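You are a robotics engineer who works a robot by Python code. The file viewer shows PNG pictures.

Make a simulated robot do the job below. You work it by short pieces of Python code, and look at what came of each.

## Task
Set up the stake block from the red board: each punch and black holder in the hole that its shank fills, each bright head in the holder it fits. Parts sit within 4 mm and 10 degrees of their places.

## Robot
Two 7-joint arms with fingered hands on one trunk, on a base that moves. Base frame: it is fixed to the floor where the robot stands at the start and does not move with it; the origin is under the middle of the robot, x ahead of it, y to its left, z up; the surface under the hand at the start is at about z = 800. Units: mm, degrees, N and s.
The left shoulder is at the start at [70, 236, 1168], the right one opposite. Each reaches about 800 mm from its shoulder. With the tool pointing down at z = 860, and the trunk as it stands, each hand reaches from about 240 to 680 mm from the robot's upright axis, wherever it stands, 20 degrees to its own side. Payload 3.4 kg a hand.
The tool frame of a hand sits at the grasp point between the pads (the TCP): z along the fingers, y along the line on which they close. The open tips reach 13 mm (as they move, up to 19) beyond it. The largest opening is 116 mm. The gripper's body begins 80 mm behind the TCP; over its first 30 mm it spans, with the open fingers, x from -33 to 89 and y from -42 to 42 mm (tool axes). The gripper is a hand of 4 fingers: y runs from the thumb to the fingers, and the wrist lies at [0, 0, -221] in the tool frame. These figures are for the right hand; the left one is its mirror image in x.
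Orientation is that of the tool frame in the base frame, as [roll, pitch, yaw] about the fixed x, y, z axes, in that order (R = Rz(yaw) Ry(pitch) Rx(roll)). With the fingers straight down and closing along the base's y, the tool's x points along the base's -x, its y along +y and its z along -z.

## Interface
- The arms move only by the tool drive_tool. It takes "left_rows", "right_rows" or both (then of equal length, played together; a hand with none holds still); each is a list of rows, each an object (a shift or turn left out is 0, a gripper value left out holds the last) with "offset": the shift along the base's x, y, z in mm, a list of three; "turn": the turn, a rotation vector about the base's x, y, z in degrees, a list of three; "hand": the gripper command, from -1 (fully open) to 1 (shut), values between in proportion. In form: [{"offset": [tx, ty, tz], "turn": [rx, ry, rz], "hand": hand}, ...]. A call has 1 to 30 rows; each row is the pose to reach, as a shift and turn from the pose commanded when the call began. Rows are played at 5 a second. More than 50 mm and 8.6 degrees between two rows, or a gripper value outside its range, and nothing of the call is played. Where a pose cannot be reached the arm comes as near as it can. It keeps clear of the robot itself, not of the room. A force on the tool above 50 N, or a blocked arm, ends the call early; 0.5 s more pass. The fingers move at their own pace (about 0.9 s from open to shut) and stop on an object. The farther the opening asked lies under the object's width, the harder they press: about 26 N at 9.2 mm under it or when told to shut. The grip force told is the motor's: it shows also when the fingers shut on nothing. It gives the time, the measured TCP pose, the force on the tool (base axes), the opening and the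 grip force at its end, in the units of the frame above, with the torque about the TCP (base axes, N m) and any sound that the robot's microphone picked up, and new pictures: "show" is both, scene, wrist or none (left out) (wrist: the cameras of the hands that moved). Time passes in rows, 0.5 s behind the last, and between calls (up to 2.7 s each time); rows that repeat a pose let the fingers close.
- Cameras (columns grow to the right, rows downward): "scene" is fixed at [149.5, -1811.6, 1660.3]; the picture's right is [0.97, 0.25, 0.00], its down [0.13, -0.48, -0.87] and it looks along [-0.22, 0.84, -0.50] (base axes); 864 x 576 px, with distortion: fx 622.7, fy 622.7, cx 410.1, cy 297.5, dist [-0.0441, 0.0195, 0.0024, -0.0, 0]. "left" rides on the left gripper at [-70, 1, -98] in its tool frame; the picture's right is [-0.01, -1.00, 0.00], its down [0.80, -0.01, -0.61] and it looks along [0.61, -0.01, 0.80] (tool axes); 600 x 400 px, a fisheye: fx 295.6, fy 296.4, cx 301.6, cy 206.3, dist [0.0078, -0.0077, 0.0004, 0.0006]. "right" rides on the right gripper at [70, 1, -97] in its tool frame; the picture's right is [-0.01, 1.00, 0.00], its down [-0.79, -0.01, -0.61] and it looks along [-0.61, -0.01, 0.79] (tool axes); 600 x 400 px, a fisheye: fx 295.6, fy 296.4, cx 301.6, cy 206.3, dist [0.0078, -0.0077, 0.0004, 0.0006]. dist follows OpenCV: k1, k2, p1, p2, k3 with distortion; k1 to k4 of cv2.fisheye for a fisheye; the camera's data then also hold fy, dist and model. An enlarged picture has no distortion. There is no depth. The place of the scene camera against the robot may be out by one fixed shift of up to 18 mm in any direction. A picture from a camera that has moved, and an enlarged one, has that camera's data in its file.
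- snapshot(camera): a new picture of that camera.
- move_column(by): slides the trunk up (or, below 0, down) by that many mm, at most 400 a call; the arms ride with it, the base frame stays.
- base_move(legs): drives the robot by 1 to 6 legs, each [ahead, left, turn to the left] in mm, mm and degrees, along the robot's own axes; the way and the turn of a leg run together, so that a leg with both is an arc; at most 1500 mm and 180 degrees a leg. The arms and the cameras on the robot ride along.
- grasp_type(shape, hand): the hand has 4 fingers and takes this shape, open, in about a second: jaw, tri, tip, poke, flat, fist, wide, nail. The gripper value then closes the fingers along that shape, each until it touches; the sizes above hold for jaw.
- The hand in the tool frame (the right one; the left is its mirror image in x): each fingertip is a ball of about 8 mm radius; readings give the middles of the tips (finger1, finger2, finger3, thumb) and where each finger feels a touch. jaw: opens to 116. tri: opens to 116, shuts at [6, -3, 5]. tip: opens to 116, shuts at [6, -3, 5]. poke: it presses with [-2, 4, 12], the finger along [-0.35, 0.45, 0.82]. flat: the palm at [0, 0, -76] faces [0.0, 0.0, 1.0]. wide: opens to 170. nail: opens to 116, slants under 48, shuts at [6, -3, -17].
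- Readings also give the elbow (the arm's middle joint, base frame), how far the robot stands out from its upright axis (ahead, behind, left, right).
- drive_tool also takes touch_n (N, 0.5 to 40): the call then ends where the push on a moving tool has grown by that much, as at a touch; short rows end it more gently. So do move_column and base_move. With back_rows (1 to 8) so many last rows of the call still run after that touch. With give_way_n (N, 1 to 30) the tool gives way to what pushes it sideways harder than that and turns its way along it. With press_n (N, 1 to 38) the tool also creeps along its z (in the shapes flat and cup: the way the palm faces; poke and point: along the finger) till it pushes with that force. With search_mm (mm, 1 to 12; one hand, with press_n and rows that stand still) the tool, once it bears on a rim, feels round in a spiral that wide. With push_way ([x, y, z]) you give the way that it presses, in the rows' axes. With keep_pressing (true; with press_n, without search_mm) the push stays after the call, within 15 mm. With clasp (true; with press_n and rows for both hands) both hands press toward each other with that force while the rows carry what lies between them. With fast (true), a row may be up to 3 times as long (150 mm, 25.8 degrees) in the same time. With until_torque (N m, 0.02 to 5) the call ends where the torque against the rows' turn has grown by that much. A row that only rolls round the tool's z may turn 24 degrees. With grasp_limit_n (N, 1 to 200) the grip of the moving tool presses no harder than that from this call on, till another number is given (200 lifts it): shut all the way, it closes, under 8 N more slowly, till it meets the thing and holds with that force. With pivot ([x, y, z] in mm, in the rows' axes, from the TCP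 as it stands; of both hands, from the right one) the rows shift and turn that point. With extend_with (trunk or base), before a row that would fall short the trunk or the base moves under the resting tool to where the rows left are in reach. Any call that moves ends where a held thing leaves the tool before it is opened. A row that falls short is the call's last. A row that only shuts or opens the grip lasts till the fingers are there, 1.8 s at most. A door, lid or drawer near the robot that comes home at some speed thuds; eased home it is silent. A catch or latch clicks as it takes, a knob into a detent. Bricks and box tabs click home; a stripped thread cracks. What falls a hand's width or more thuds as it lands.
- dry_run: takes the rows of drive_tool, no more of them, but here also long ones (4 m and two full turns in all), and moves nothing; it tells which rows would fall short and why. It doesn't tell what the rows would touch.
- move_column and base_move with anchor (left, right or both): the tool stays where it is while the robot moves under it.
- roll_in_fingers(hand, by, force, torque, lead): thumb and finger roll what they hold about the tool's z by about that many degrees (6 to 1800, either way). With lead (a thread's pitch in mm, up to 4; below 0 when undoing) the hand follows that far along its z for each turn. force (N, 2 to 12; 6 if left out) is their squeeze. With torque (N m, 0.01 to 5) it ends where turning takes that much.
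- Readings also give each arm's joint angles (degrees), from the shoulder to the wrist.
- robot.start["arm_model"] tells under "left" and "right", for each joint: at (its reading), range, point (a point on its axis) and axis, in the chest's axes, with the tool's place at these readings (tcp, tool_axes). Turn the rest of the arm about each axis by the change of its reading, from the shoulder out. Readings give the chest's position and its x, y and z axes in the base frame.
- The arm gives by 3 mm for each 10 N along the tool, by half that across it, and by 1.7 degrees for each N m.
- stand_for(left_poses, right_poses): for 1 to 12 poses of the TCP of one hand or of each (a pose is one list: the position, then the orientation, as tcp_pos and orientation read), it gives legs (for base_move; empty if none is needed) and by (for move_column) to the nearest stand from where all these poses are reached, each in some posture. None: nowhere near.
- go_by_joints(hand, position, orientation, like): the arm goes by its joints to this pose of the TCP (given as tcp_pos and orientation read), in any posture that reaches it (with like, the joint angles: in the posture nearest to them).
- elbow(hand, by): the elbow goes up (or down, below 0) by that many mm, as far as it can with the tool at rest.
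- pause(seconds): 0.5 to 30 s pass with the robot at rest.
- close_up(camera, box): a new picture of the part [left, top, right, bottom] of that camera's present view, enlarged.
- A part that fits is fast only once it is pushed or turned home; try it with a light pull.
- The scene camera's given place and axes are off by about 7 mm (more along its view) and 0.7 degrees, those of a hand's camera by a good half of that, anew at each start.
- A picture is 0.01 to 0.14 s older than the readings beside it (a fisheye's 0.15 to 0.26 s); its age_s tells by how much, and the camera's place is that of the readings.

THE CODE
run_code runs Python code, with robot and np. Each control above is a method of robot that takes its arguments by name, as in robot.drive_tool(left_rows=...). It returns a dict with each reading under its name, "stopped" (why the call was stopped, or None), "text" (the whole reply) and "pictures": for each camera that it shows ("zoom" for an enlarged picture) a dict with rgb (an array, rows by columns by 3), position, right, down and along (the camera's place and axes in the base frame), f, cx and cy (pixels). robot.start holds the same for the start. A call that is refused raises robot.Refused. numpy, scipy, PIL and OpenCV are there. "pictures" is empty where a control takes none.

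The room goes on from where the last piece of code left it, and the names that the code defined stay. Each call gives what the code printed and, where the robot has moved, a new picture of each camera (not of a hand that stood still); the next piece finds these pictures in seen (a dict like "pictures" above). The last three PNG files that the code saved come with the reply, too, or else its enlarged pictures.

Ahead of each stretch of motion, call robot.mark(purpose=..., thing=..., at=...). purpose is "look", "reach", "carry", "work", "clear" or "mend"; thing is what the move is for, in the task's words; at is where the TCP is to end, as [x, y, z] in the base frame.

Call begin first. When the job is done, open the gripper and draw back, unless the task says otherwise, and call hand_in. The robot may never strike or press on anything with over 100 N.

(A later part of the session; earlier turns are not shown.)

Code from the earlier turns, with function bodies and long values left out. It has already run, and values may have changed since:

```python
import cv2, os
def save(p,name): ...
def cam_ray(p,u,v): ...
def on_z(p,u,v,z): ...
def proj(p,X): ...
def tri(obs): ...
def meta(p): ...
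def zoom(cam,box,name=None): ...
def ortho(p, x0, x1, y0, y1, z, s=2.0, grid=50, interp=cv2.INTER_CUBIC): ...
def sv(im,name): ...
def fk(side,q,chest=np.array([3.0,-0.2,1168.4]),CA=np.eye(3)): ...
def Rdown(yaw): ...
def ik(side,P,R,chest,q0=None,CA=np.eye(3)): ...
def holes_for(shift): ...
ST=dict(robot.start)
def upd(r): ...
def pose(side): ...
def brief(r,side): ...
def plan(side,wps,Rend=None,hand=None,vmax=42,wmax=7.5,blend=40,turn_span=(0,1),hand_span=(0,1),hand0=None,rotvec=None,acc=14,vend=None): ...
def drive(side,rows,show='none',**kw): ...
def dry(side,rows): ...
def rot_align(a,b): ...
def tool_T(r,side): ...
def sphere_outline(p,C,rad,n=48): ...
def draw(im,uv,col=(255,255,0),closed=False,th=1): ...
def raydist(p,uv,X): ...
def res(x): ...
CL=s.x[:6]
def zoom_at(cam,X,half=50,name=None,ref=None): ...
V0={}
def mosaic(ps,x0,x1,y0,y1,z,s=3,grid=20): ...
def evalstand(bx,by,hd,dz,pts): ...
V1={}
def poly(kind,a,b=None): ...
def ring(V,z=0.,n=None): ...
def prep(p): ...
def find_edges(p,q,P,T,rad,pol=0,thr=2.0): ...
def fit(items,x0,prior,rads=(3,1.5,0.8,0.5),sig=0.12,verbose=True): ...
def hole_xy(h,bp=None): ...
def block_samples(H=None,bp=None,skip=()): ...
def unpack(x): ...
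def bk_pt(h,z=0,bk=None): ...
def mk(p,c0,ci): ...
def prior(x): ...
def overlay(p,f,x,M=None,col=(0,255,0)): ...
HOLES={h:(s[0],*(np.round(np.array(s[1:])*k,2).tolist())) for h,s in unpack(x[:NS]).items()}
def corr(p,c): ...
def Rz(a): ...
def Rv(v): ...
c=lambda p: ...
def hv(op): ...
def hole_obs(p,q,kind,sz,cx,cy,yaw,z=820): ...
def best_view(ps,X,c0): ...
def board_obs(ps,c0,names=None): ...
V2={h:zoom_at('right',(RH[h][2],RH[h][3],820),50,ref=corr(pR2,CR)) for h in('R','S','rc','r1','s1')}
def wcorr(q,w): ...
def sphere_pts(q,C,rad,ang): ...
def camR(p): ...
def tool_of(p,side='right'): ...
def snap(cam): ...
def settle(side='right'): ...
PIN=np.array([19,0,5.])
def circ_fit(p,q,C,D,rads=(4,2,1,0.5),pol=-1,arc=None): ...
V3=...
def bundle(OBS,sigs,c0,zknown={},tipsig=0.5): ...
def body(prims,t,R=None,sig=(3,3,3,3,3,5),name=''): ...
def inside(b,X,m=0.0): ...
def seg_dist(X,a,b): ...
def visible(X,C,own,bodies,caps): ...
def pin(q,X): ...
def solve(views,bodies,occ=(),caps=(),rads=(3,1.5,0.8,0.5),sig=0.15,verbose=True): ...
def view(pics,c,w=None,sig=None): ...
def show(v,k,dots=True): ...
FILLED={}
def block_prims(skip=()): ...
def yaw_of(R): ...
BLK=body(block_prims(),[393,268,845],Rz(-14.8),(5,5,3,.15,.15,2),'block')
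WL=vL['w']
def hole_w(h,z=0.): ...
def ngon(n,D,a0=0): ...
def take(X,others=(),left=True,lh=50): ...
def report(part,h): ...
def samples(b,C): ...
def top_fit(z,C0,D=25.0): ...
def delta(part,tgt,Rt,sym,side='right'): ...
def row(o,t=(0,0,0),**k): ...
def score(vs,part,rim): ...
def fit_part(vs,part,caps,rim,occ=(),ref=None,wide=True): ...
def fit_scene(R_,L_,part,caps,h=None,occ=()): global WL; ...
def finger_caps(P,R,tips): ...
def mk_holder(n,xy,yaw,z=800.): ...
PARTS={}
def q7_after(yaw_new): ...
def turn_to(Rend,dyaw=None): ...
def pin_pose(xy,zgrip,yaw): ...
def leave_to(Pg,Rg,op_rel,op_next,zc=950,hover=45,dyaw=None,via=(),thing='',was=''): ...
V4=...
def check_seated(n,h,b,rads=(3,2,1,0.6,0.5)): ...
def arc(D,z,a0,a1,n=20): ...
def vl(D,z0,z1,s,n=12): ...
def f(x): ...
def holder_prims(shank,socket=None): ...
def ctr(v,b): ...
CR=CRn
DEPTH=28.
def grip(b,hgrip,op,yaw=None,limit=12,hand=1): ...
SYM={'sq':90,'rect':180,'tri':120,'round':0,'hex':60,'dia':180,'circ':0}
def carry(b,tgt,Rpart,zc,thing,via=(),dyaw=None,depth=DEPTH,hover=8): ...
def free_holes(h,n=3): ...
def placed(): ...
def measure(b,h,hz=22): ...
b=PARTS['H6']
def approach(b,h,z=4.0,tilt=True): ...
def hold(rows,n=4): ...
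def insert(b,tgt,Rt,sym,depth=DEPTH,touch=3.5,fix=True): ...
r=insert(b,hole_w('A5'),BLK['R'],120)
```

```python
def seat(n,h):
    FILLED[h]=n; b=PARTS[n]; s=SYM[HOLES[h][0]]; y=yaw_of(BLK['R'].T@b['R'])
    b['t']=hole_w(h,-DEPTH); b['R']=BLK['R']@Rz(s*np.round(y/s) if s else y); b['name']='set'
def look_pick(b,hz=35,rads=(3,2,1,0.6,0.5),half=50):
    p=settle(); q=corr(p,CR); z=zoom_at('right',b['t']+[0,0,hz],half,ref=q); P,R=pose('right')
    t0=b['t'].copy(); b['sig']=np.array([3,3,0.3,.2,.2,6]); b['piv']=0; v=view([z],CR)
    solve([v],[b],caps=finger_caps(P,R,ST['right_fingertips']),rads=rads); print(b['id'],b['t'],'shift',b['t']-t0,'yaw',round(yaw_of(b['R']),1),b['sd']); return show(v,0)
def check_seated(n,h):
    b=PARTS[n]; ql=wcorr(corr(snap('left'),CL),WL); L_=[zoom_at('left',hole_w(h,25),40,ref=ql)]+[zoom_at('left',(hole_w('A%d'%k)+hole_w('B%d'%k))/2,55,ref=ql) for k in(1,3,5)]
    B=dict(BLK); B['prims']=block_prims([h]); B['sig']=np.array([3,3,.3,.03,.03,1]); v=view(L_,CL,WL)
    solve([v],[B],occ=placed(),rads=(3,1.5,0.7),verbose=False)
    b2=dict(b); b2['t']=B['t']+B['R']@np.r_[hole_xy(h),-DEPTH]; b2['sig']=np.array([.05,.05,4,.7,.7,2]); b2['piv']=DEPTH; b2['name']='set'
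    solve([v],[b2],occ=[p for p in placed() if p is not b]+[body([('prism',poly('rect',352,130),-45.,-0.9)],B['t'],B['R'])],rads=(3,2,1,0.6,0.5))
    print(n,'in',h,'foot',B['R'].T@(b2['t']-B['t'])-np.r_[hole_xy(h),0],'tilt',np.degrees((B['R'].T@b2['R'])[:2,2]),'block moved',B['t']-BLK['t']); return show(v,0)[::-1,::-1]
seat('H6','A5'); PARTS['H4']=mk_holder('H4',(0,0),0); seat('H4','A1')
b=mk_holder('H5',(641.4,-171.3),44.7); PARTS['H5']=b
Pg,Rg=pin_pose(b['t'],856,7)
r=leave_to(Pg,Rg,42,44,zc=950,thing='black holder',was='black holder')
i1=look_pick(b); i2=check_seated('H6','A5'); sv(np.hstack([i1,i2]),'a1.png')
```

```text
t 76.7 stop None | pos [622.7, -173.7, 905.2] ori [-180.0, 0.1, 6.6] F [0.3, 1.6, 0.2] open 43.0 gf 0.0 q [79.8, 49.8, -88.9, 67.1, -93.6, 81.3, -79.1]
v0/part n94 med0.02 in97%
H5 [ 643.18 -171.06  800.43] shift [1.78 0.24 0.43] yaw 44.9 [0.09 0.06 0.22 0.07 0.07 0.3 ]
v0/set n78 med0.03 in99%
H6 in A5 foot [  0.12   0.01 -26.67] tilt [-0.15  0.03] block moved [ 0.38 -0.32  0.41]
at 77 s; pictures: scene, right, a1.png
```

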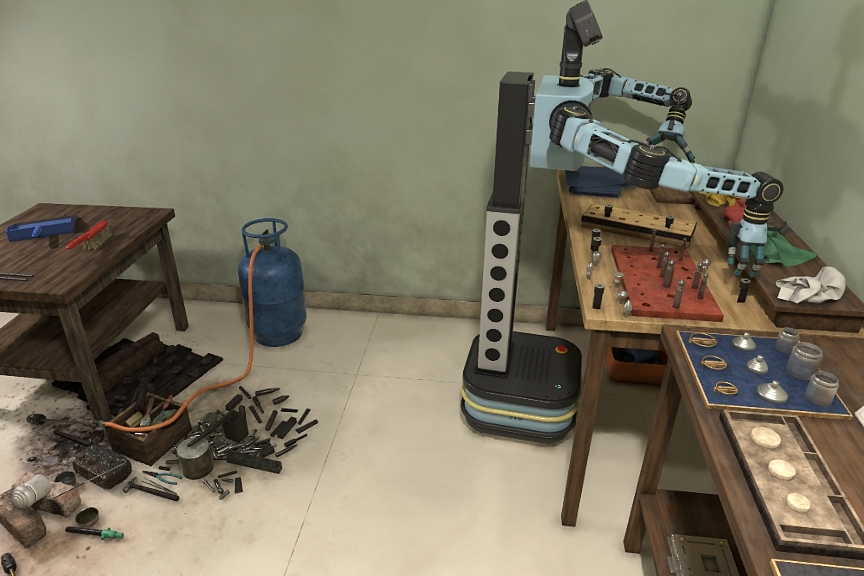

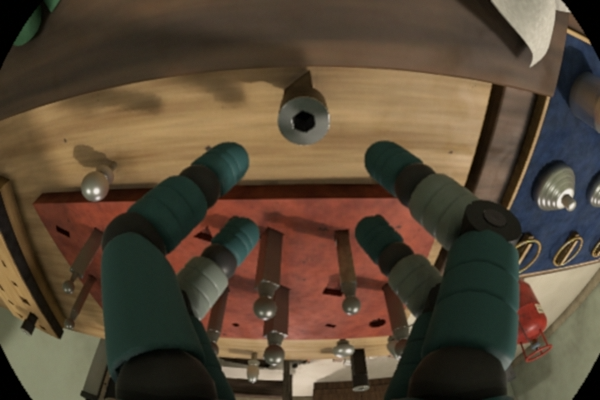

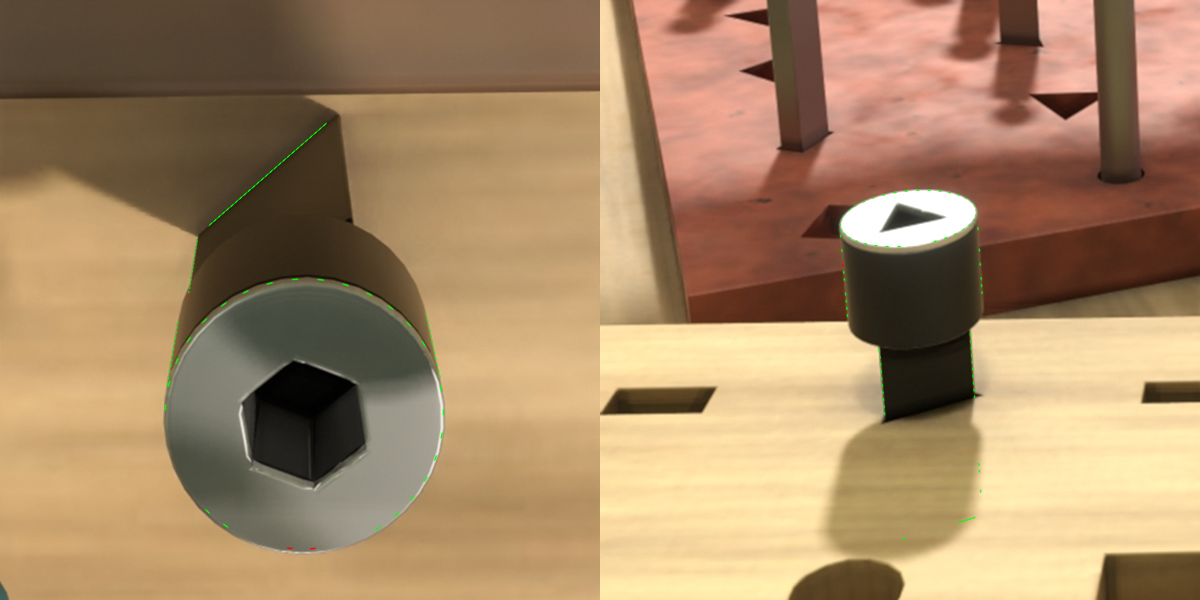

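```python
def visible(X,C,own,bodies,caps):
    d=C-X; D=np.linalg.norm(d,axis=1,keepdims=True); d=d/D; s=np.r_[np.arange(1.5,30,1.5),np.arange(30,170,4.)]
    Y=X[:,None]+d[:,None]*s[None,:,None]; bad=np.zeros(Y.shape[:2],bool)
    for b in bodies:
        if b['name']=='block': continue
        if b['name']=='' or np.min(seg_dist(Y[:,::4],b['t'],b['t']+b['R'][:,2]*100))<45: bad|=inside(b,Y,-0.25 if b is own else 0.8)
    for a,b_,r in caps: bad|=seg_dist(Y,a,b_)<r
    return ~(bad&(s[None]<D)).any(1)
pR5=snap('right'); q=corr(pR5,CR)
V5={k:zoom_at('right',X,50,ref=q) for k,X in dict(P7=(522,-156,860),P8=(529,-214,860),P4=(447,-165,865),P5=(461,-281,865),hb=(560,-20,825),ha=(280,-150,825),hc=(310,-280,830)).items()}
r=grip(b,56,44)
r=carry(b,hole_w('B0'),BLK['R'],990,'black holder',via=[[480,60,990]]); print(r['right_fingertips'],r.get('right_touch'))
e=measure(b,'B0')
sv(np.vstack([np.hstack([V5[k]['rgb'][::-1,::-1] for k in ks]) for ks in(('P7','P8','P4'),('hb','ha','hc'))]),'a2.png')
```

```text
t 80.0 stop None | pos [624.3, -170.6, 861.4] ori [-180.0, 0.2, 6.7] F [0.3, -0.2, -0.4] open 13.0 gf 9.4 q [76.1, 47.1, -91.2, 62.9, -93.5, 75.5, -80.3]
tips [[18.7, 21.1, 4.7], [-19.2, 6.8, 5.0], [-18.6, -7.2, 4.3], [17.6, -19.3, 5.1]] touch [[18.4, 12.8, 4.6], None, None, [18.6, -10.7, 5.2]] part in hand [21.15 -0.14  4.78]
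t 86.2 stop None | pos [241.9, 353.3, 915.2] ori [179.6, -0.2, -52.9] F [-0.1, 0.3, -1.3] open 14.3 gf 12.0 q [83.9, -21.5, -100.6, 99.0, -96.9, 82.8, 84.3]
[[18.7, 17.6, 4.4], [-18.8, 4.8, 3.1], [-19.5, -5.7, 2.4], [18.4, -17.2, 4.4]] [[20.0, 13.1, 3.9], None, None, [19.2, -12.7, 3.4]]
scores [200, 196, 196, 197, 202, 135, 101, 158, 193, 202, 167]
v0/block n33 med0.14 in100% | v0/part n90 med0.04 in100% | v1/block n233 med0.05 in100% | v1/part n150 med0.03 in99%
foot-hole (block axes) [-2.44  1.97 10.23] tilt [ 0.32 -1.16] yaw 0.09 sd [0.03 0.04 0.11 0.05 0.05 0.09] | block [392.65 267.54 843.22] -14.72
in hand [20.1  -0.32 60.26] lean [1.19 0.92]
at 86 s; pictures: scene, right, a1.png, a2.png
```

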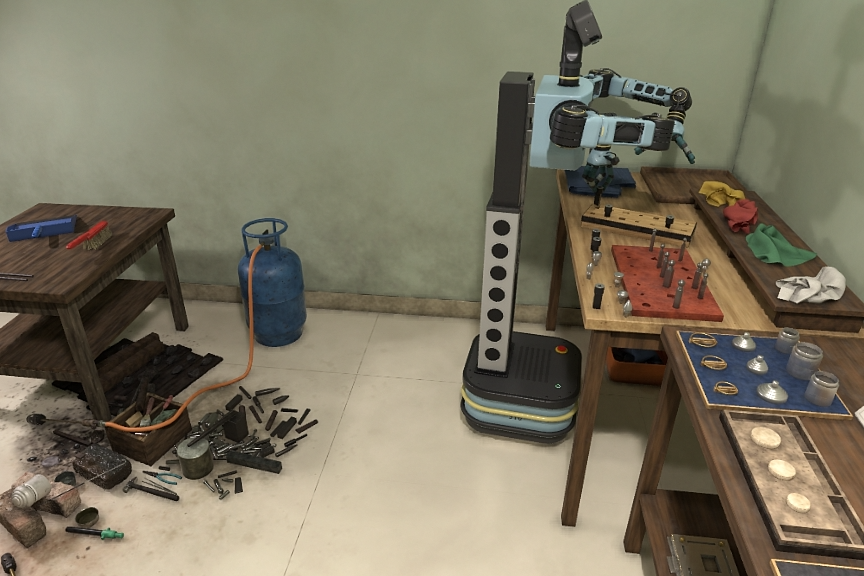

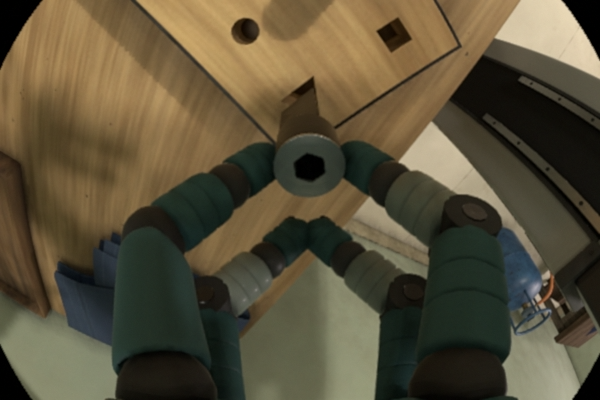

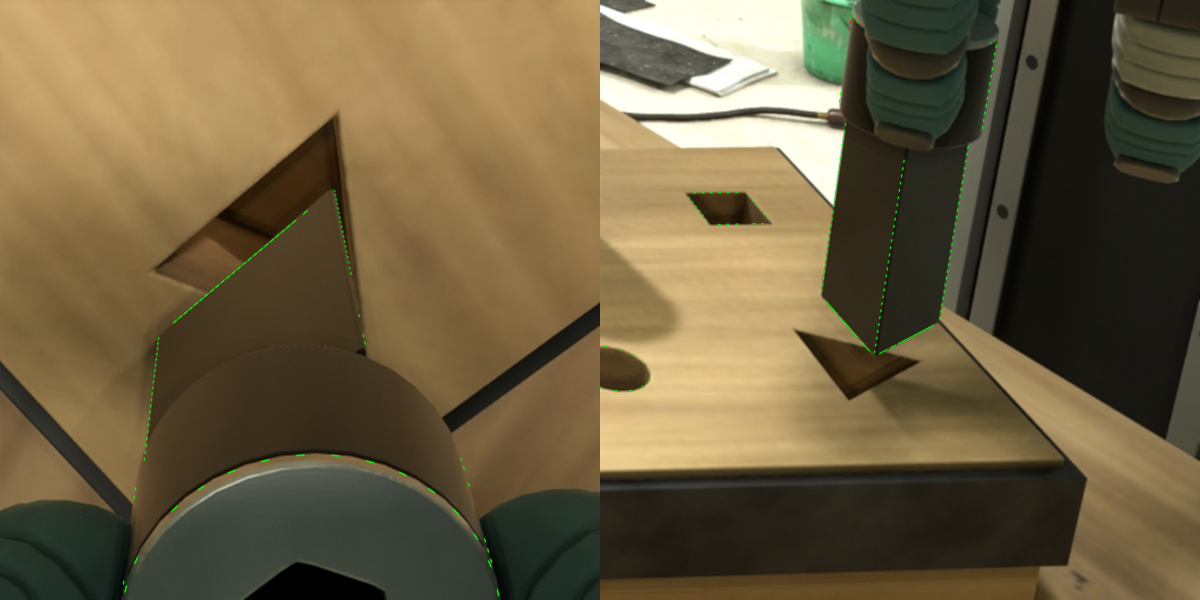

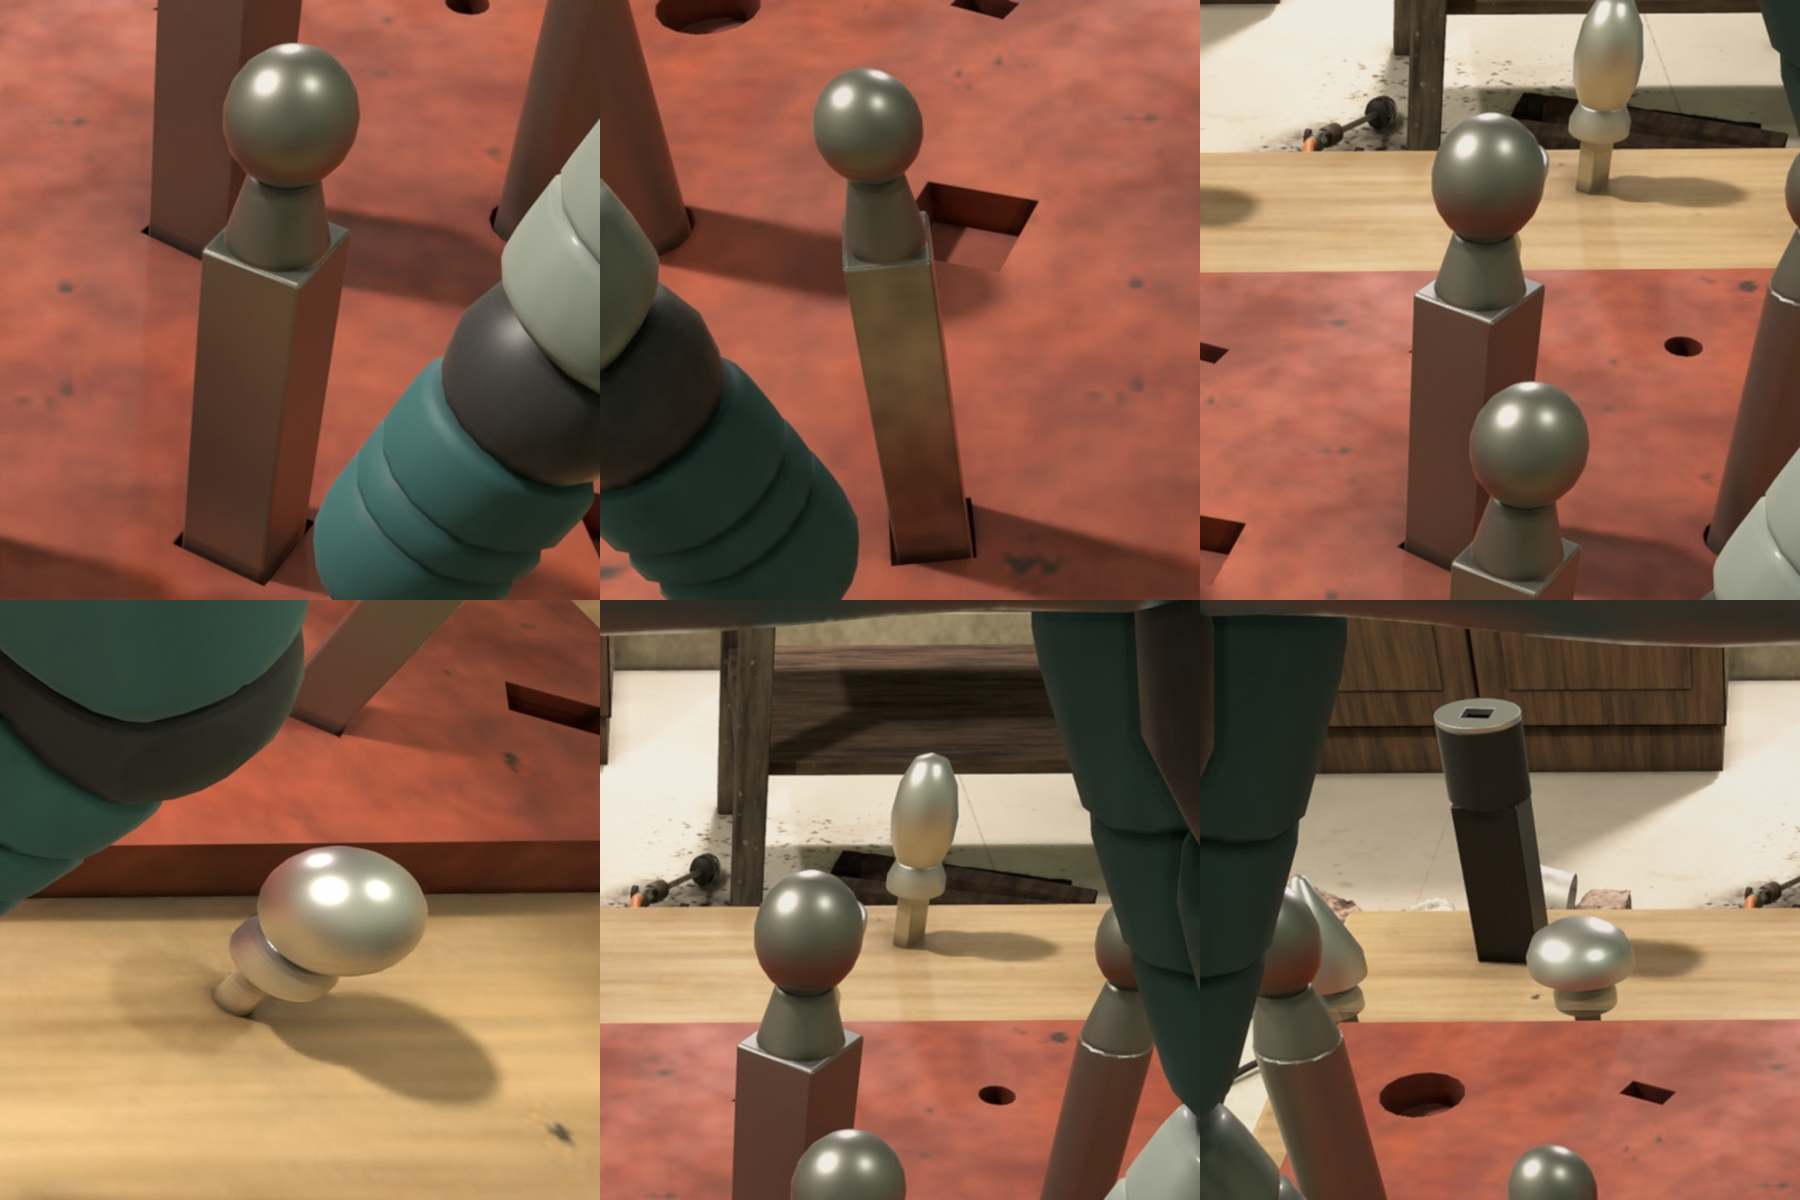

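```python
r=approach(b,'B0',4.0); e=measure(b,'B0')
```

```text
move [ 1.87 -1.25 -6.59] [-1.2  -0.02 -0.09]
t 87.5 stop None | pos [245.4, 351.6, 907.2] ori [178.9, -1.4, -52.8] F [0.0, 0.2, -1.4] open 14.3 gf 12.1 q [83.5, -22.3, -101.8, 97.2, -96.5, 83.1, 83.4]
scores [168, 186, 177, 181, 99, 175, 178, 86, 187, 181, 169]
v0/block n34 med0.09 in100% | v0/part n88 med0.03 in100% | v1/block n235 med0.04 in100% | v1/part n157 med0.03 in99%
foot-hole (block axes) [ 1.24 -0.86  2.68] tilt [-0.31  0.01] yaw 0.06 sd [0.03 0.03 0.11 0.05 0.05 0.09] | block [392.28 267.35 843.97] -14.8
in hand [19.97 -0.43 60.72] lean [1.2  1.05]
at 88 s; pictures: scene, right, a1.png
```

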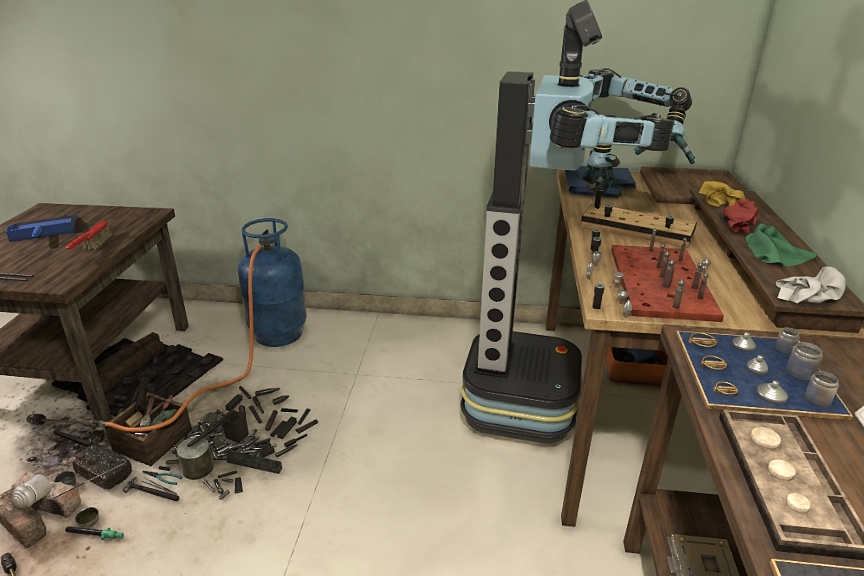

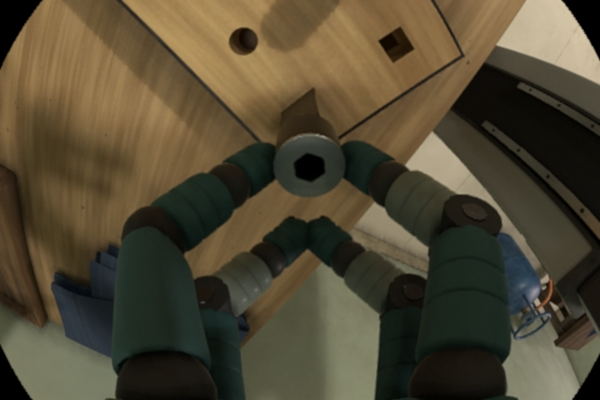

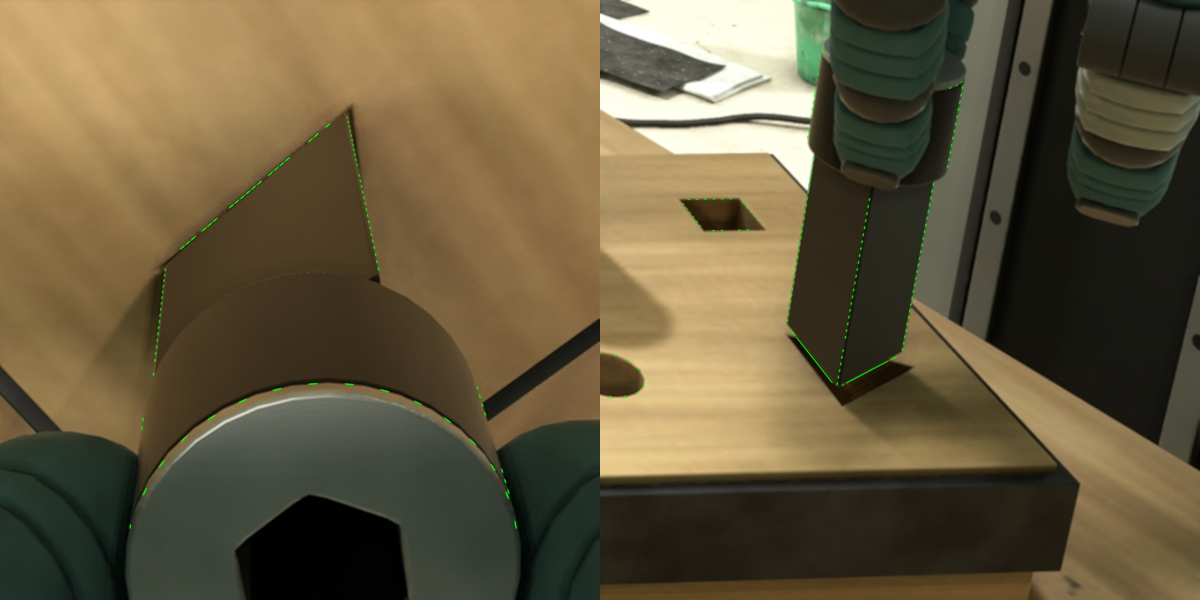

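```python
r=insert(b,hole_w('B0'),BLK['R'],120)
```

```text
t 91.5 stop stopped in row 17 (right hand): the force on the tool changed by as much as was asked; the commanded pose now lies on the row's line, as far along as the tool got | pos [243.9, 353.0, 876.6] ori [179.1, -1.5, -52.8] F [-0.4, 0.1, -0.6] open 15.2 gf 11.8 q [78.6, -22.9, -105.6, 94.8, -101.0, 81.5, 82.8]
rows 17 foot depth -29.3 touch [[20.6, 12.5, 3.8], None, None, [19.2, -12.0, 4.3]]
at 92 s; pictures: scene, right
```

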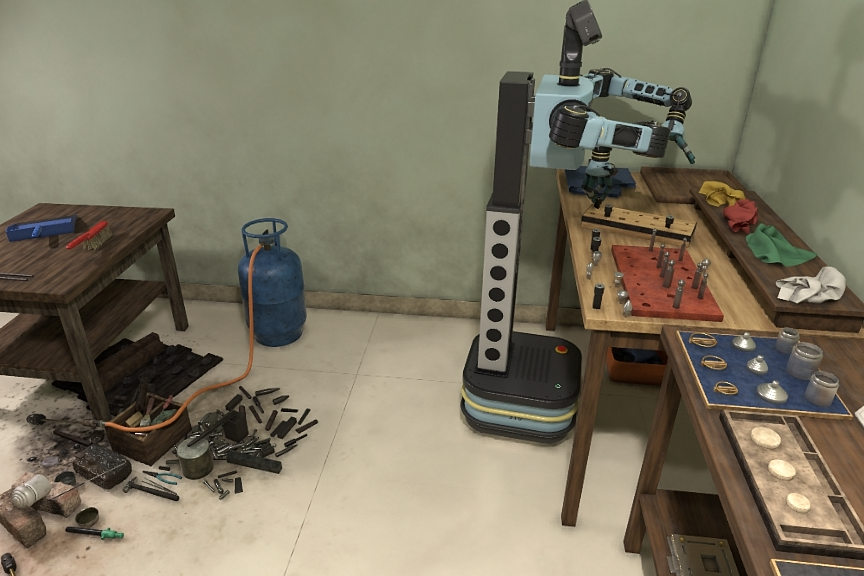

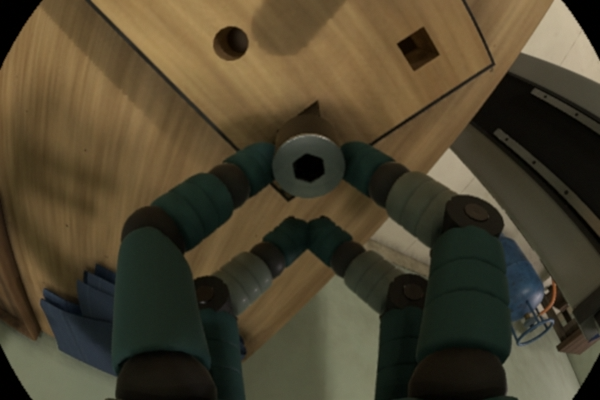

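```python
seat('H5','B0')
q=corr(V2['S'],CR); T_=on_z(q,313,361-0,819.5)
q=corr(V3['S'],CR); save(V3['S'],'a3.png')
PSH={'P1':('round',10.7),'P2':('tri',13.15),'P3':('round',13.8),'P4':('sq',16.65),'P5':('round',16.9),'P6':('rect',13.65,6.6),'P7':('sq',13.6),'P8':('sq',10.6)}
PHOLE={'P1':'B3','P2':'B6','P3':'B1','P4':'B4','P5':'B5','P6':'A4','P7':'A0','P8':'A3'}
P0_={'P1':(420,66,0),'P2':(435,-49,0),'P3':(440,-108,0),'P4':(446,-166,35),'P5':(460,-282,0),'P6':(503,16,50),'P7':(522,-157,-35),'P8':(529,-215,8)}
ALLV={'V0':list(V0.values()),'V1':list(V1.values()),'V2':list(V2.values()),'V3':list(V3.values()),'V4':list(V4.values()),'V5':list(V5.values())}
def views_of(X,sets,m=45):
    out=[]
    for s in sets:
        best=None
        for p in ALLV[s]:
            q=corr(p,CR); uv=proj(q,np.array(X,float)); d=(np.array(X)-q['position'])@q['along']
            if d>0 and uv.min()>m and uv.max()<600-m and (best is None or p['f']>best['f']): best=p
        if best is not None: out.append((s,best))
    return out
BALL={}
for n,(x_,y_,yw) in P0_.items():
    D0={'P1':13,'P2':13,'P3':16,'P4':19,'P5':19,'P6':13,'P7':16,'P8':13}[n]
    vs=views_of((x_,y_,893),['V0','V1','V4','V5']); obs=[]
    for s,p in vs:
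        q=corr(p,CR); best=None
        for dx in(-4,0,4):
          for dy in(-4,0,4):
            C0=np.array([x_,y_,893.])+q['right']*dx+q['down']*dy
            def f(x):
                P,T=sphere_pts(q,C0+q['right']*x[0]+q['down']*x[1],x[2]/2,np.arange(0,360,9.)); return q,P,T,0,np.ones(len(P),bool)
            x,sd,M=fit([(p,f)],[0,0,D0],lambda x:(x-[0,0,D0])/[4,4,1.5],rads=(3,1.5,0.6),verbose=False)
            uv,nn,sc,ok=M[0]; g=(np.abs(((proj(q,f(x)[1][ok])-uv)*nn).sum(1)/sc)<0.12).sum()
            if best is None or g>best[0]: best=(g,x[2],proj(q,C0+q['right']*x[0]+q['down']*x[1]))
        if best[0]>=22: obs.append((q,*best[2],best[1],s,int(best[0])))
    if len(obs)>1:
        X,e=tri([o[:3] for o in obs]); BALL[n]=(X,np.mean([o[3] for o in obs])); print(n,X,np.round(e,1),[(o[4],round(o[3],1),o[5]) for o in obs])
    else: print(n,[(o[4],round(o[3],1),on_z(o[0],o[1],o[2],893)) for o in obs])
```

```text
P1 [419.8   64.27 887.36] [0.4 0.4] [('V0', np.float64(12.4), 31), ('V4', np.float64(12.8), 32)]
P2 [433.12 -51.63 887.46] [0.5 0.3 0.4] [('V0', np.float64(12.6), 29), ('V1', np.float64(12.7), 28), ('V4', np.float64(12.7), 23)]
P3 [ 440.02 -109.56  887.65] [0. 0.] [('V0', np.float64(15.7), 38), ('V1', np.float64(15.8), 37)]
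P4 [ 446.26 -167.08  890.56] [0.8 0.4 0.6] [('V0', np.float64(18.7), 38), ('V1', np.float64(18.7), 37), ('V5', np.float64(18.9), 32)]
P5 [ 459.77 -283.6   889.56] [0. 0.] [('V0', np.float64(18.7), 33), ('V1', np.float64(18.8), 25)]
P6 [502.36  15.07 886.9 ] [0.4 0.1 0.3] [('V0', np.float64(11.6), 33), ('V1', np.float64(11.7), 33), ('V4', np.float64(11.6), 39)]
P7 [ 522.07 -158.43  889.07] [0.7 0.1 0.6] [('V0', np.float64(15.7), 36), ('V1', np.float64(15.7), 28), ('V5', np.float64(15.8), 39)]
P8 [ 528.69 -216.45  887.68] [0.5 0.1 0.4] [('V0', np.float64(12.6), 34), ('V1', np.float64(12.5), 35), ('V5', np.float64(12.7), 40)]
at 92 s; pictures: a3.png
```

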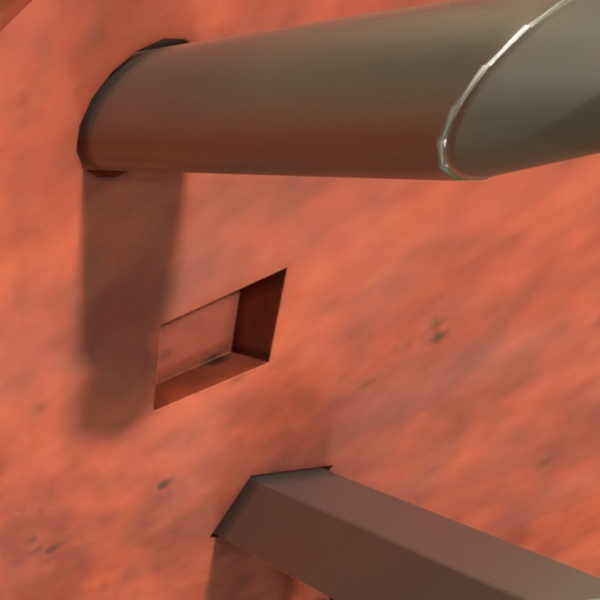

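```python
q=corr(V3['S'],CR); T_=on_z(q,269,361,819.5); zs_=np.arange(795,819,0.25); e=[np.linalg.norm((on_z(q,232,352,z)-T_)[:2]) for z in zs_]; print('board hole depth',819.5-zs_[np.argmin(e)],min(e))
q=corr(V5['P7'],CR); X7=BALL['P7'][0]
for uv in ((600-295,600-286),(600-204,600-250),(600-349,600-229)):
    for z in (866,869,872): X=on_z(q,*uv,z); print(z,(X-X7)[:2],round(np.linalg.norm((X-X7)[:2]),1),end=' | ')
    print()
```

```text
board hole depth 8.5 0.2902979498120625
866 [1.2  3.47] 3.7 | 869 [5.12 3.25] 6.1 | 872 [9.05 3.03] 9.5 | 
866 [-5.12 -8.64] 10.0 | 869 [-1.05 -8.59] 8.7 | 872 [ 3.02 -8.53] 9.0 | 
866 [-11.66  10.37] 15.6 | 869 [-7.44  9.99] 12.5 | 872 [-3.22  9.62] 10.1 |
at 92 s; pictures: none, as the robot has not moved
```

```python
ZF=811.8
_samples1=samples
def samples(b,C):
    P,T,pol=_samples1(b,C)
    if b.get('zmin') is not None and len(P): k=P[:,2]>b['zmin']; return P[k],T[k],pol[k]
    return P,T,pol
def mk_punch(n,xy,yaw):
    s=PSH[n]; X,D=BALL[n]; D=round(D,1); zc=60+9+D/2
    if s[0]=='round': pr=[('cyl',s[1],0.,60.,1)]
    else: V=poly(*s); pr=[('prism',V,0.,60.),('ring',V*(1-0.5/np.abs(V).max()),60.,0)]
    pr+=[('occ',min(s[1:])*(0.5 if s[0]=='tri' else 0.9),60.,70.),('sph',D,zc)]
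    b=body(pr,[xy[0],xy[1],ZF],Rz(yaw),(3,3,1,1,1,8 if s[0]!='round' else .01),'part'); b['id']=n; b['zmin']=9; b['D']=D; b['zc']=zc; return b
ims=[]
for n in PSH:
    X=BALL[n][0]; best=None; vs0=views_of((X[0],X[1],855),['V0','V1','V4','V5'],m=120)
    s=SYM[PSH[n][0]]
    for yw in (np.arange(0,s,15) if s else [0]):
        b=mk_punch(n,X,yw); vs=[view([p],CR,sig=(.7,.7,.7,.01,.01,.01)) for _,p in vs0]
        solve(vs,[b],rads=(2,1,0.5),verbose=False); sc=score(vs,b,None)
        if best is None or sc>best[0]: best=(sc,b,vs)
    sc,b,vs=best; PARTS[n]=b; print(n,[k for k,_ in vs0],sc,b['t'],'yaw',round(yaw_of(b['R']),1),'tilt',np.degrees(b['R'][:2,2]))
    k=int(np.argmax([len(np.concatenate([m[3] for m in v['M']])) if v['M'] else 0 for v in vs])); ims.append(cv2.resize(show(vs[k],0),(450,450),interpolation=cv2.INTER_AREA))
sv(np.vstack([np.hstack(ims[:4]),np.hstack(ims[4:])]),'a1.png')
```

```text
P1 ['V4'] 87 [422.47  64.43 813.38] yaw -0.0 tilt [1.09 0.06]
P2 ['V4'] 95 [435.32 -50.11 812.31] yaw 64.4 tilt [-1.2  -0.65]
P3 ['V0'] 92 [ 439.08 -110.85  812.57] yaw -0.0 tilt [0.2  0.37]
P4 ['V1', 'V5'] 211 [ 446.58 -166.73  812.04] yaw 58.1 tilt [ 0.04 -0.09]
P5 ['V5'] 61 [ 457.27 -283.91  811.13] yaw -0.0 tilt [0.33 0.02]
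P6 ['V0', 'V4'] 194 [503.54  15.26 812.68] yaw 54.5 tilt [-0.37 -0.15]
P7 ['V5'] 124 [ 524.13 -157.73  813.54] yaw 63.8 tilt [ 0.75 -0.19]
P8 ['V5'] 103 [ 533.14 -214.64  814.15] yaw 13.9 tilt [-0.26 -0.11]
at 92 s; pictures: a1.png
```

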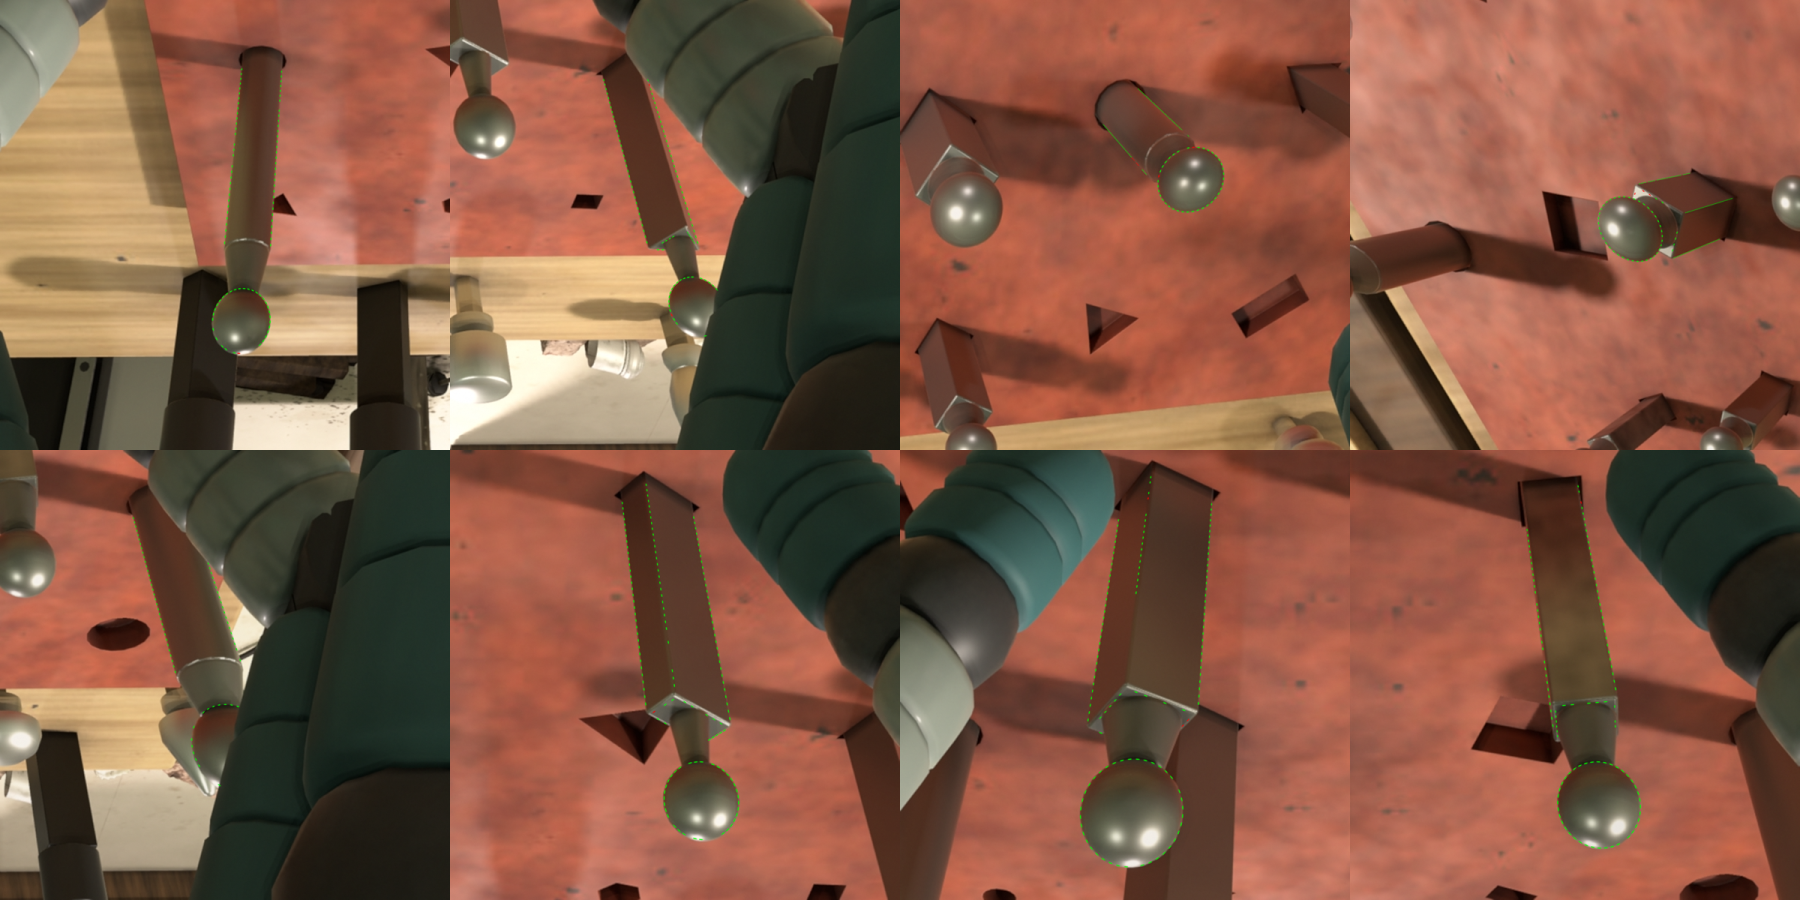

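```python
ZF=811.0
def mk_punch(n,xy,yaw):
    s=PSH[n]; X,D=BALL[n]; D=round(D,1); zc=70+D/2
    if s[0]=='round': pr=[('cyl',s[1],0.,60.,1)]
    else: V=poly(*s); pr=[('prism',V,0.,60.),('ring',V,59.8,0)]
    pr+=[('occ',min(s[1:])*(0.5 if s[0]=='tri' else 0.9),60.,71.),('sph',D,zc)]
    b=body(pr,[xy[0],xy[1],ZF],Rz(yaw),(3,3,1,1,1,8 if s[0]!='round' else .01),'part'); b['id']=n; b['zmin']=9.5; b['D']=D; b['zc']=zc; return b
PY={'P1':0,'P2':64.4,'P3':0,'P4':58.1,'P5':0,'P6':54.5,'P7':63,'P8':10}
for n in PSH: PARTS[n]=mk_punch(n,BALL[n][0],PY[n])
for n,xy in (('H1',(253,60)),('H2',(253,-3)),('H3',(265,-292))): PARTS[n]=mk_holder(n,xy,0)
HEADS0={'hA':(256,-45),'hB':(240,-140),'hC':(320,-165),'hD':(328,-257),'hE':(340,-322),'hF':(560,-22)}
def obst(n,pos=None):
    """upright cylinders (x,y,r,ztop)"""
    if n[0]=='h' and n not in PARTS: xy=HEADS0[n]; return [(xy[0],xy[1],14,852)] if pos is None else [(pos[0],pos[1],14,pos[2]+52)]
    b=PARTS[n]; t=b['t'] if pos is None else pos
    if n[0]=='H': return [(t[0],t[1],12.6,t[2]+65.5)]
    if n[0]=='h': return [(t[0],t[1],b['rmax'],t[2]+b['top'])]
    s=PSH[n]; r=s[1]/2 if s[0]=='round' else np.linalg.norm(poly(*s),axis=1).max()
    return [(t[0],t[1],r,t[2]+60),(t[0],t[1],b['D']/2,t[2]+b['zc']+b['D']*0.4)]
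def clearance(pinch,yaw,w1,w2,obs):
    R=Rdown(yaw); P=np.array(pinch)-R@PIN
    caps=finger_caps(P,R,[(19,w1,5),(-19,w2,4),(-19,-w2,4),(19,-w1,5)]); m=1e9
    X=np.vstack([a+np.linspace(0,1,12)[:,None]*(b-a) for a,b,r in caps]); rr=np.concatenate([np.full(12,r) if r>10 else np.linspace(8.3,10.5,12) for a,b,r in caps])
    for x,y,r,zt in obs:
        dh=np.maximum(np.hypot(X[:,0]-x,X[:,1]-y)-r,0); dz=np.maximum(X[:,2]-zt,0); m=min(m,(np.hypot(dh,dz)-rr).min())
    return m
def both(pinch,yaw,w,op,obs): return min(clearance(pinch,yaw,op/2+8,op/2+8,obs),clearance(pinch,yaw,w/2+7,6,obs))
HH={'H1':'A6','H2':'B2','H3':'A2'}; TGT=dict(PHOLE,**HH)
def options(n,done,hg=None):
    b=PARTS[n]; h=TGT[n]; kind=HOLES[h][0]; py=yaw_of(b['R']); hy=yaw_of(BLK['R'])
    rest=[o for m in list(PSH)+list(HH)+list(HEADS0) if m!=n and m not in done for o in obst(m)]
    inb=[o for m in ('H4','H5','H6') for o in obst(m)]+[o for m in done if m in TGT for o in obst(m,hole_w(TGT[m],-DEPTH))]
    if n[0]=='H': rel=np.arange(0,360,10.); w=25; op=40; opr=35; hg=hg or 56
    else:
        w={'tri':11.4}.get(kind,PSH[n][-1]); op=b['D']+12; opr=b['D']+8; hg=hg or 53
        rel={'round':np.arange(0,360,10.),'sq':[0,90,180,270],'rect':[0,180],'tri':np.arange(30,360,60.)}[kind]
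    out=[]; wrap=lambda a:(a+180)%360-180
    pk=b['t']+[0,0,hg]; pl=hole_w(h,hg-DEPTH); cpl={}
    for a in rel:
        y1=wrap(py+a); c1=both(pk,y1,w,op,rest)
        for k in (np.arange(0,360,SYM[kind]) if SYM[kind] else np.arange(0,360,10.)):
            y2=round(wrap(hy+k+a),1)
            if y2 not in cpl: cpl[y2]=both(pl,y2,w,opr,inb)
            out.append((round(y1),round(y2),round(c1,1),round(cpl[y2],1)))
    return out
def summary(n,done):
    o=options(n,done); print(n,TGT[n],'pick',sorted({(a,c) for a,_,c,_ in o if c>2})[::3 if len(o)>100 else 1],'\n    place',sorted({(b_,d) for _,b_,_,d in o if d>2})[::2 if len(o)>100 else 1])
done=[]
for n in ['P6','P8','P7','P4','P2','P5','P1','P3']: summary(n,done); done.append(n)
for n in ['H3','H2','H1']: summary(n,done); done.append(n)
```

```text
P6 A4 pick [(-126, np.float64(27.4)), (54, np.float64(27.4))] 
    place [(-15, np.float64(29.5))]
P8 A3 pick [(-80, np.float64(2.5)), (100, np.float64(17.1))] 
    place [(-15, np.float64(35.6))]
P7 A0 pick [(-117, np.float64(24.4)), (-27, np.float64(3.7)), (153, np.float64(41.5))] 
    place [(-15, np.float64(9.7))]
P4 B4 pick [(58, np.float64(26.2)), (148, np.float64(16.4))] 
    place [(-105, np.float64(43.6)), (-15, np.float64(5.3)), (75, np.float64(8.9)), (165, np.float64(5.3))]
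P2 B6 pick [(-146, np.float64(9.6)), (-86, np.float64(43.0)), (-26, np.float64(12.7)), (94, np.float64(4.4))] 
    place [(-165, np.float64(53.6)), (-105, np.float64(34.6)), (-45, np.float64(25.4)), (15, np.float64(15.8)), (75, np.float64(11.6)), (135, np.float64(25.4))]
P5 B5 pick [(-180, np.float64(99.1)), (-150, np.float64(96.4)), (-120, np.float64(81.9)), (-90, np.float64(74.8)), (-60, np.float64(67.8)), (-30, np.float64(59.9)), (0, np.float64(62.1)), (30, np.float64(63.9)), (60, np.float64(59.3)), (90, np.float64(67.7)), (120, np.float64(73.5)), (150, np.float64(85.3))] 
    place []
P1 B3 pick [(-180, np.float64(97.1)), (-150, np.float64(95.2)), (-120, np.float64(105.8)), (-90, np.float64(103.8)), (-60, np.float64(92.5)), (-30, np.float64(94.8)), (0, np.float64(107.8)), (30, np.float64(96.2)), (60, np.float64(91.7)), (90, np.float64(94.4)), (120, np.float64(98.1)), (150, np.float64(96.2))] 
    place [(-75, np.float64(3.6)), (-55, np.float64(17.4)), (-35, np.float64(10.4)), (-15, np.float64(4.7)), (5, np.float64(7.5))]
P3 B1 pick [(-180, np.float64(81.1)), (-150, np.float64(88.4)), (-120, np.float64(83.1)), (-90, np.float64(79.9)), (-60, np.float64(77.9)), (-30, np.float64(67.3)), (0, np.float64(67.2)), (30, np.float64(72.6)), (60, np.float64(65.9)), (90, np.float64(69.7)), (120, np.float64(77.9)), (150, np.float64(82.8))] 
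    place [(-175, np.float64(14.2)), (-155, np.float64(16.9)), (-135, np.float64(7.3)), (-85, np.float64(3.3)), (145, np.float64(11.9)), (165, np.float64(10.5))]
H3 A2 pick [(-180, np.float64(4.7)), (-150, np.float64(12.7)), (-120, np.float64(4.2)), (-90, np.float64(12.7)), (-60, np.float64(20.2)), (-30, np.float64(27.1)), (0, np.float64(41.2)), (30, np.float64(38.0)), (60, np.float64(28.4)), (90, np.float64(23.8)), (120, np.float64(12.0)), (150, np.float64(11.5))] 
    place [(-125, np.float64(2.8))]
H2 B2 pick [(-100, np.float64(2.8)), (-90, np.float64(4.8)), (-80, np.float64(2.8))] 
    place []
H1 A6 pick [(-180, np.float64(49.3)), (-170, np.float64(49.9)), (-160, np.float64(52.0)), (-150, np.float64(55.5)), (-140, np.float64(60.1)), (-130, np.float64(65.3)), (-120, np.float64(70.6)), (-110, np.float64(75.9)), (-100, np.float64(80.7)), (-90, np.float64(84.1)), (-80, np.float64(81.8)), (-70, np.float64(77.6)), (-60, np.float64(72.4)), (-50, np.float64(67.0)), (-40, np.float64(61.7)), (-30, np.float64(56.9)), (-20, np.float64(53.1)), (-10, np.float64(50.4)), (0, np.float64(49.3)), (10, np.float64(49.9)), (20, np.float64(45.0)), (30, np.float64(39.5)), (40, np.float64(36.0)), (50, np.float64(34.7)), (60, np.float64(35.7)), (70, np.float64(38.6)), (80, np.float64(43.2)), (90, np.float64(45.0)), (100, np.float64(44.4)), (110, np.float64(39.9)), (120, np.float64(36.4)), (130, np.float64(34.8)), (140, np.float64(35.3)), (150, np.float64(38.2)), (160, np.float64(43.0)), (170, np.float64(49.5))] 
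    place [(-175, np.float64(8.8)), (-125, np.float64(2.7)), (55, np.float64(2.7)), (105, np.float64(6.3)), (115, np.float64(11.4)), (125, np.float64(16.8)), (135, np.float64(17.8)), (145, np.float64(11.8)), (155, np.float64(7.4)), (165, np.float64(5.7)), (175, np.float64(7.4))]
at 92 s; pictures: none, as the robot has not moved
```

```python
def summary(n,done):
    o=options(n,done); print(n,TGT[n],'pick',[(a,float(c)) for a,c in sorted({(a,c) for a,_,c,_ in o if c>4})][::4 if len(o)>100 else 1],'\n    place',[(a,float(c)) for a,c in sorted({(b_,d) for _,b_,_,d in o if d>3})][::2 if len(o)>100 else 1])
done=[]
for n in ['P6','P8','H3','P7','P5','P4','P2','H1','H2','P1','P3']: summary(n,done); done.append(n)
```

```text
P6 A4 pick [(-126, 27.4), (54, 27.4)] 
    place [(-15, 29.5)]
P8 A3 pick [(100, 17.1)] 
    place [(-15, 35.6)]
H3 A2 pick [(-180, 4.7), (-140, 12.0), (-100, 7.3), (-60, 20.2), (-20, 31.5), (20, 42.8), (60, 28.4), (100, 17.8), (140, 17.0)] 
    place []
P7 A0 pick [(-117, 24.4), (153, 41.5)] 
    place [(-15, 9.7)]
P5 B5 pick [(-180, 49.8), (-140, 36.5), (-100, 52.3), (-60, 47.8), (-20, 38.8), (20, 51.3), (60, 59.3), (100, 72.7), (140, 70.0)] 
    place [(-175, 13.4), (-155, 22.5), (-135, 33.2), (-115, 41.4), (-95, 37.8), (-75, 25.0), (-55, 19.2), (-35, 13.0), (-15, 7.8), (5, 10.4), (75, 4.6), (145, 11.1), (165, 9.5)]
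P4 B4 pick [(58, 26.2), (148, 16.4)] 
    place [(-15, 5.3)]
P2 B6 pick [(-146, 9.6), (-86, 43.0), (-26, 12.7), (94, 4.4)] 
    place [(-165, 24.4), (135, 24.4)]
H1 A6 pick [(-180, 7.1), (-170, 8.2), (-160, 11.3), (-150, 15.9), (-140, 21.4), (-130, 27.3), (-120, 33.2), (-110, 37.9), (-100, 41.7), (-90, 45.0), (-80, 41.7), (-70, 37.9), (-60, 33.2), (-50, 27.3), (-40, 21.4), (-30, 15.9), (-20, 11.3), (-10, 8.2), (0, 7.1), (10, 8.2), (20, 8.6), (90, 4.8), (160, 8.6), (170, 8.2)] 
    place [(-175, 8.8), (105, 6.3), (115, 11.4), (125, 16.8), (135, 17.8), (145, 11.8), (155, 7.4), (165, 5.7), (175, 7.4)]
H2 B2 pick [(-130, 8.5), (-120, 13.2), (-110, 16.5), (-100, 19.9), (-90, 23.1), (-80, 22.5), (-70, 19.3), (-60, 15.9), (-50, 12.4), (-40, 7.6)] 
    place [(-175, 11.9), (-165, 16.2), (-155, 18.5), (-145, 19.3), (-135, 20.9), (-125, 26.3), (-115, 33.2), (-105, 31.9), (-95, 33.2), (-85, 32.9), (-75, 28.5), (-65, 25.5), (-55, 21.2), (-45, 16.1), (-35, 11.8), (-25, 9.0), (-15, 8.0), (-5, 9.0), (5, 9.5), (75, 3.9), (145, 9.6), (155, 9.0), (165, 8.0), (175, 9.0)]
P1 B3 pick [(-180, 97.1), (-140, 99.1), (-100, 109.6), (-60, 131.9), (-20, 116.1), (20, 105.2), (60, 98.2), (100, 93.5), (140, 96.5)] 
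    place []
P3 B1 pick [(-180, 81.1), (-140, 88.8), (-100, 80.2), (-60, 77.9), (-20, 66.0), (20, 72.6), (60, 65.9), (100, 74.2), (140, 82.8)] 
    place [(-125, 3.2)]
at 92 s; pictures: none, as the robot has not moved
```

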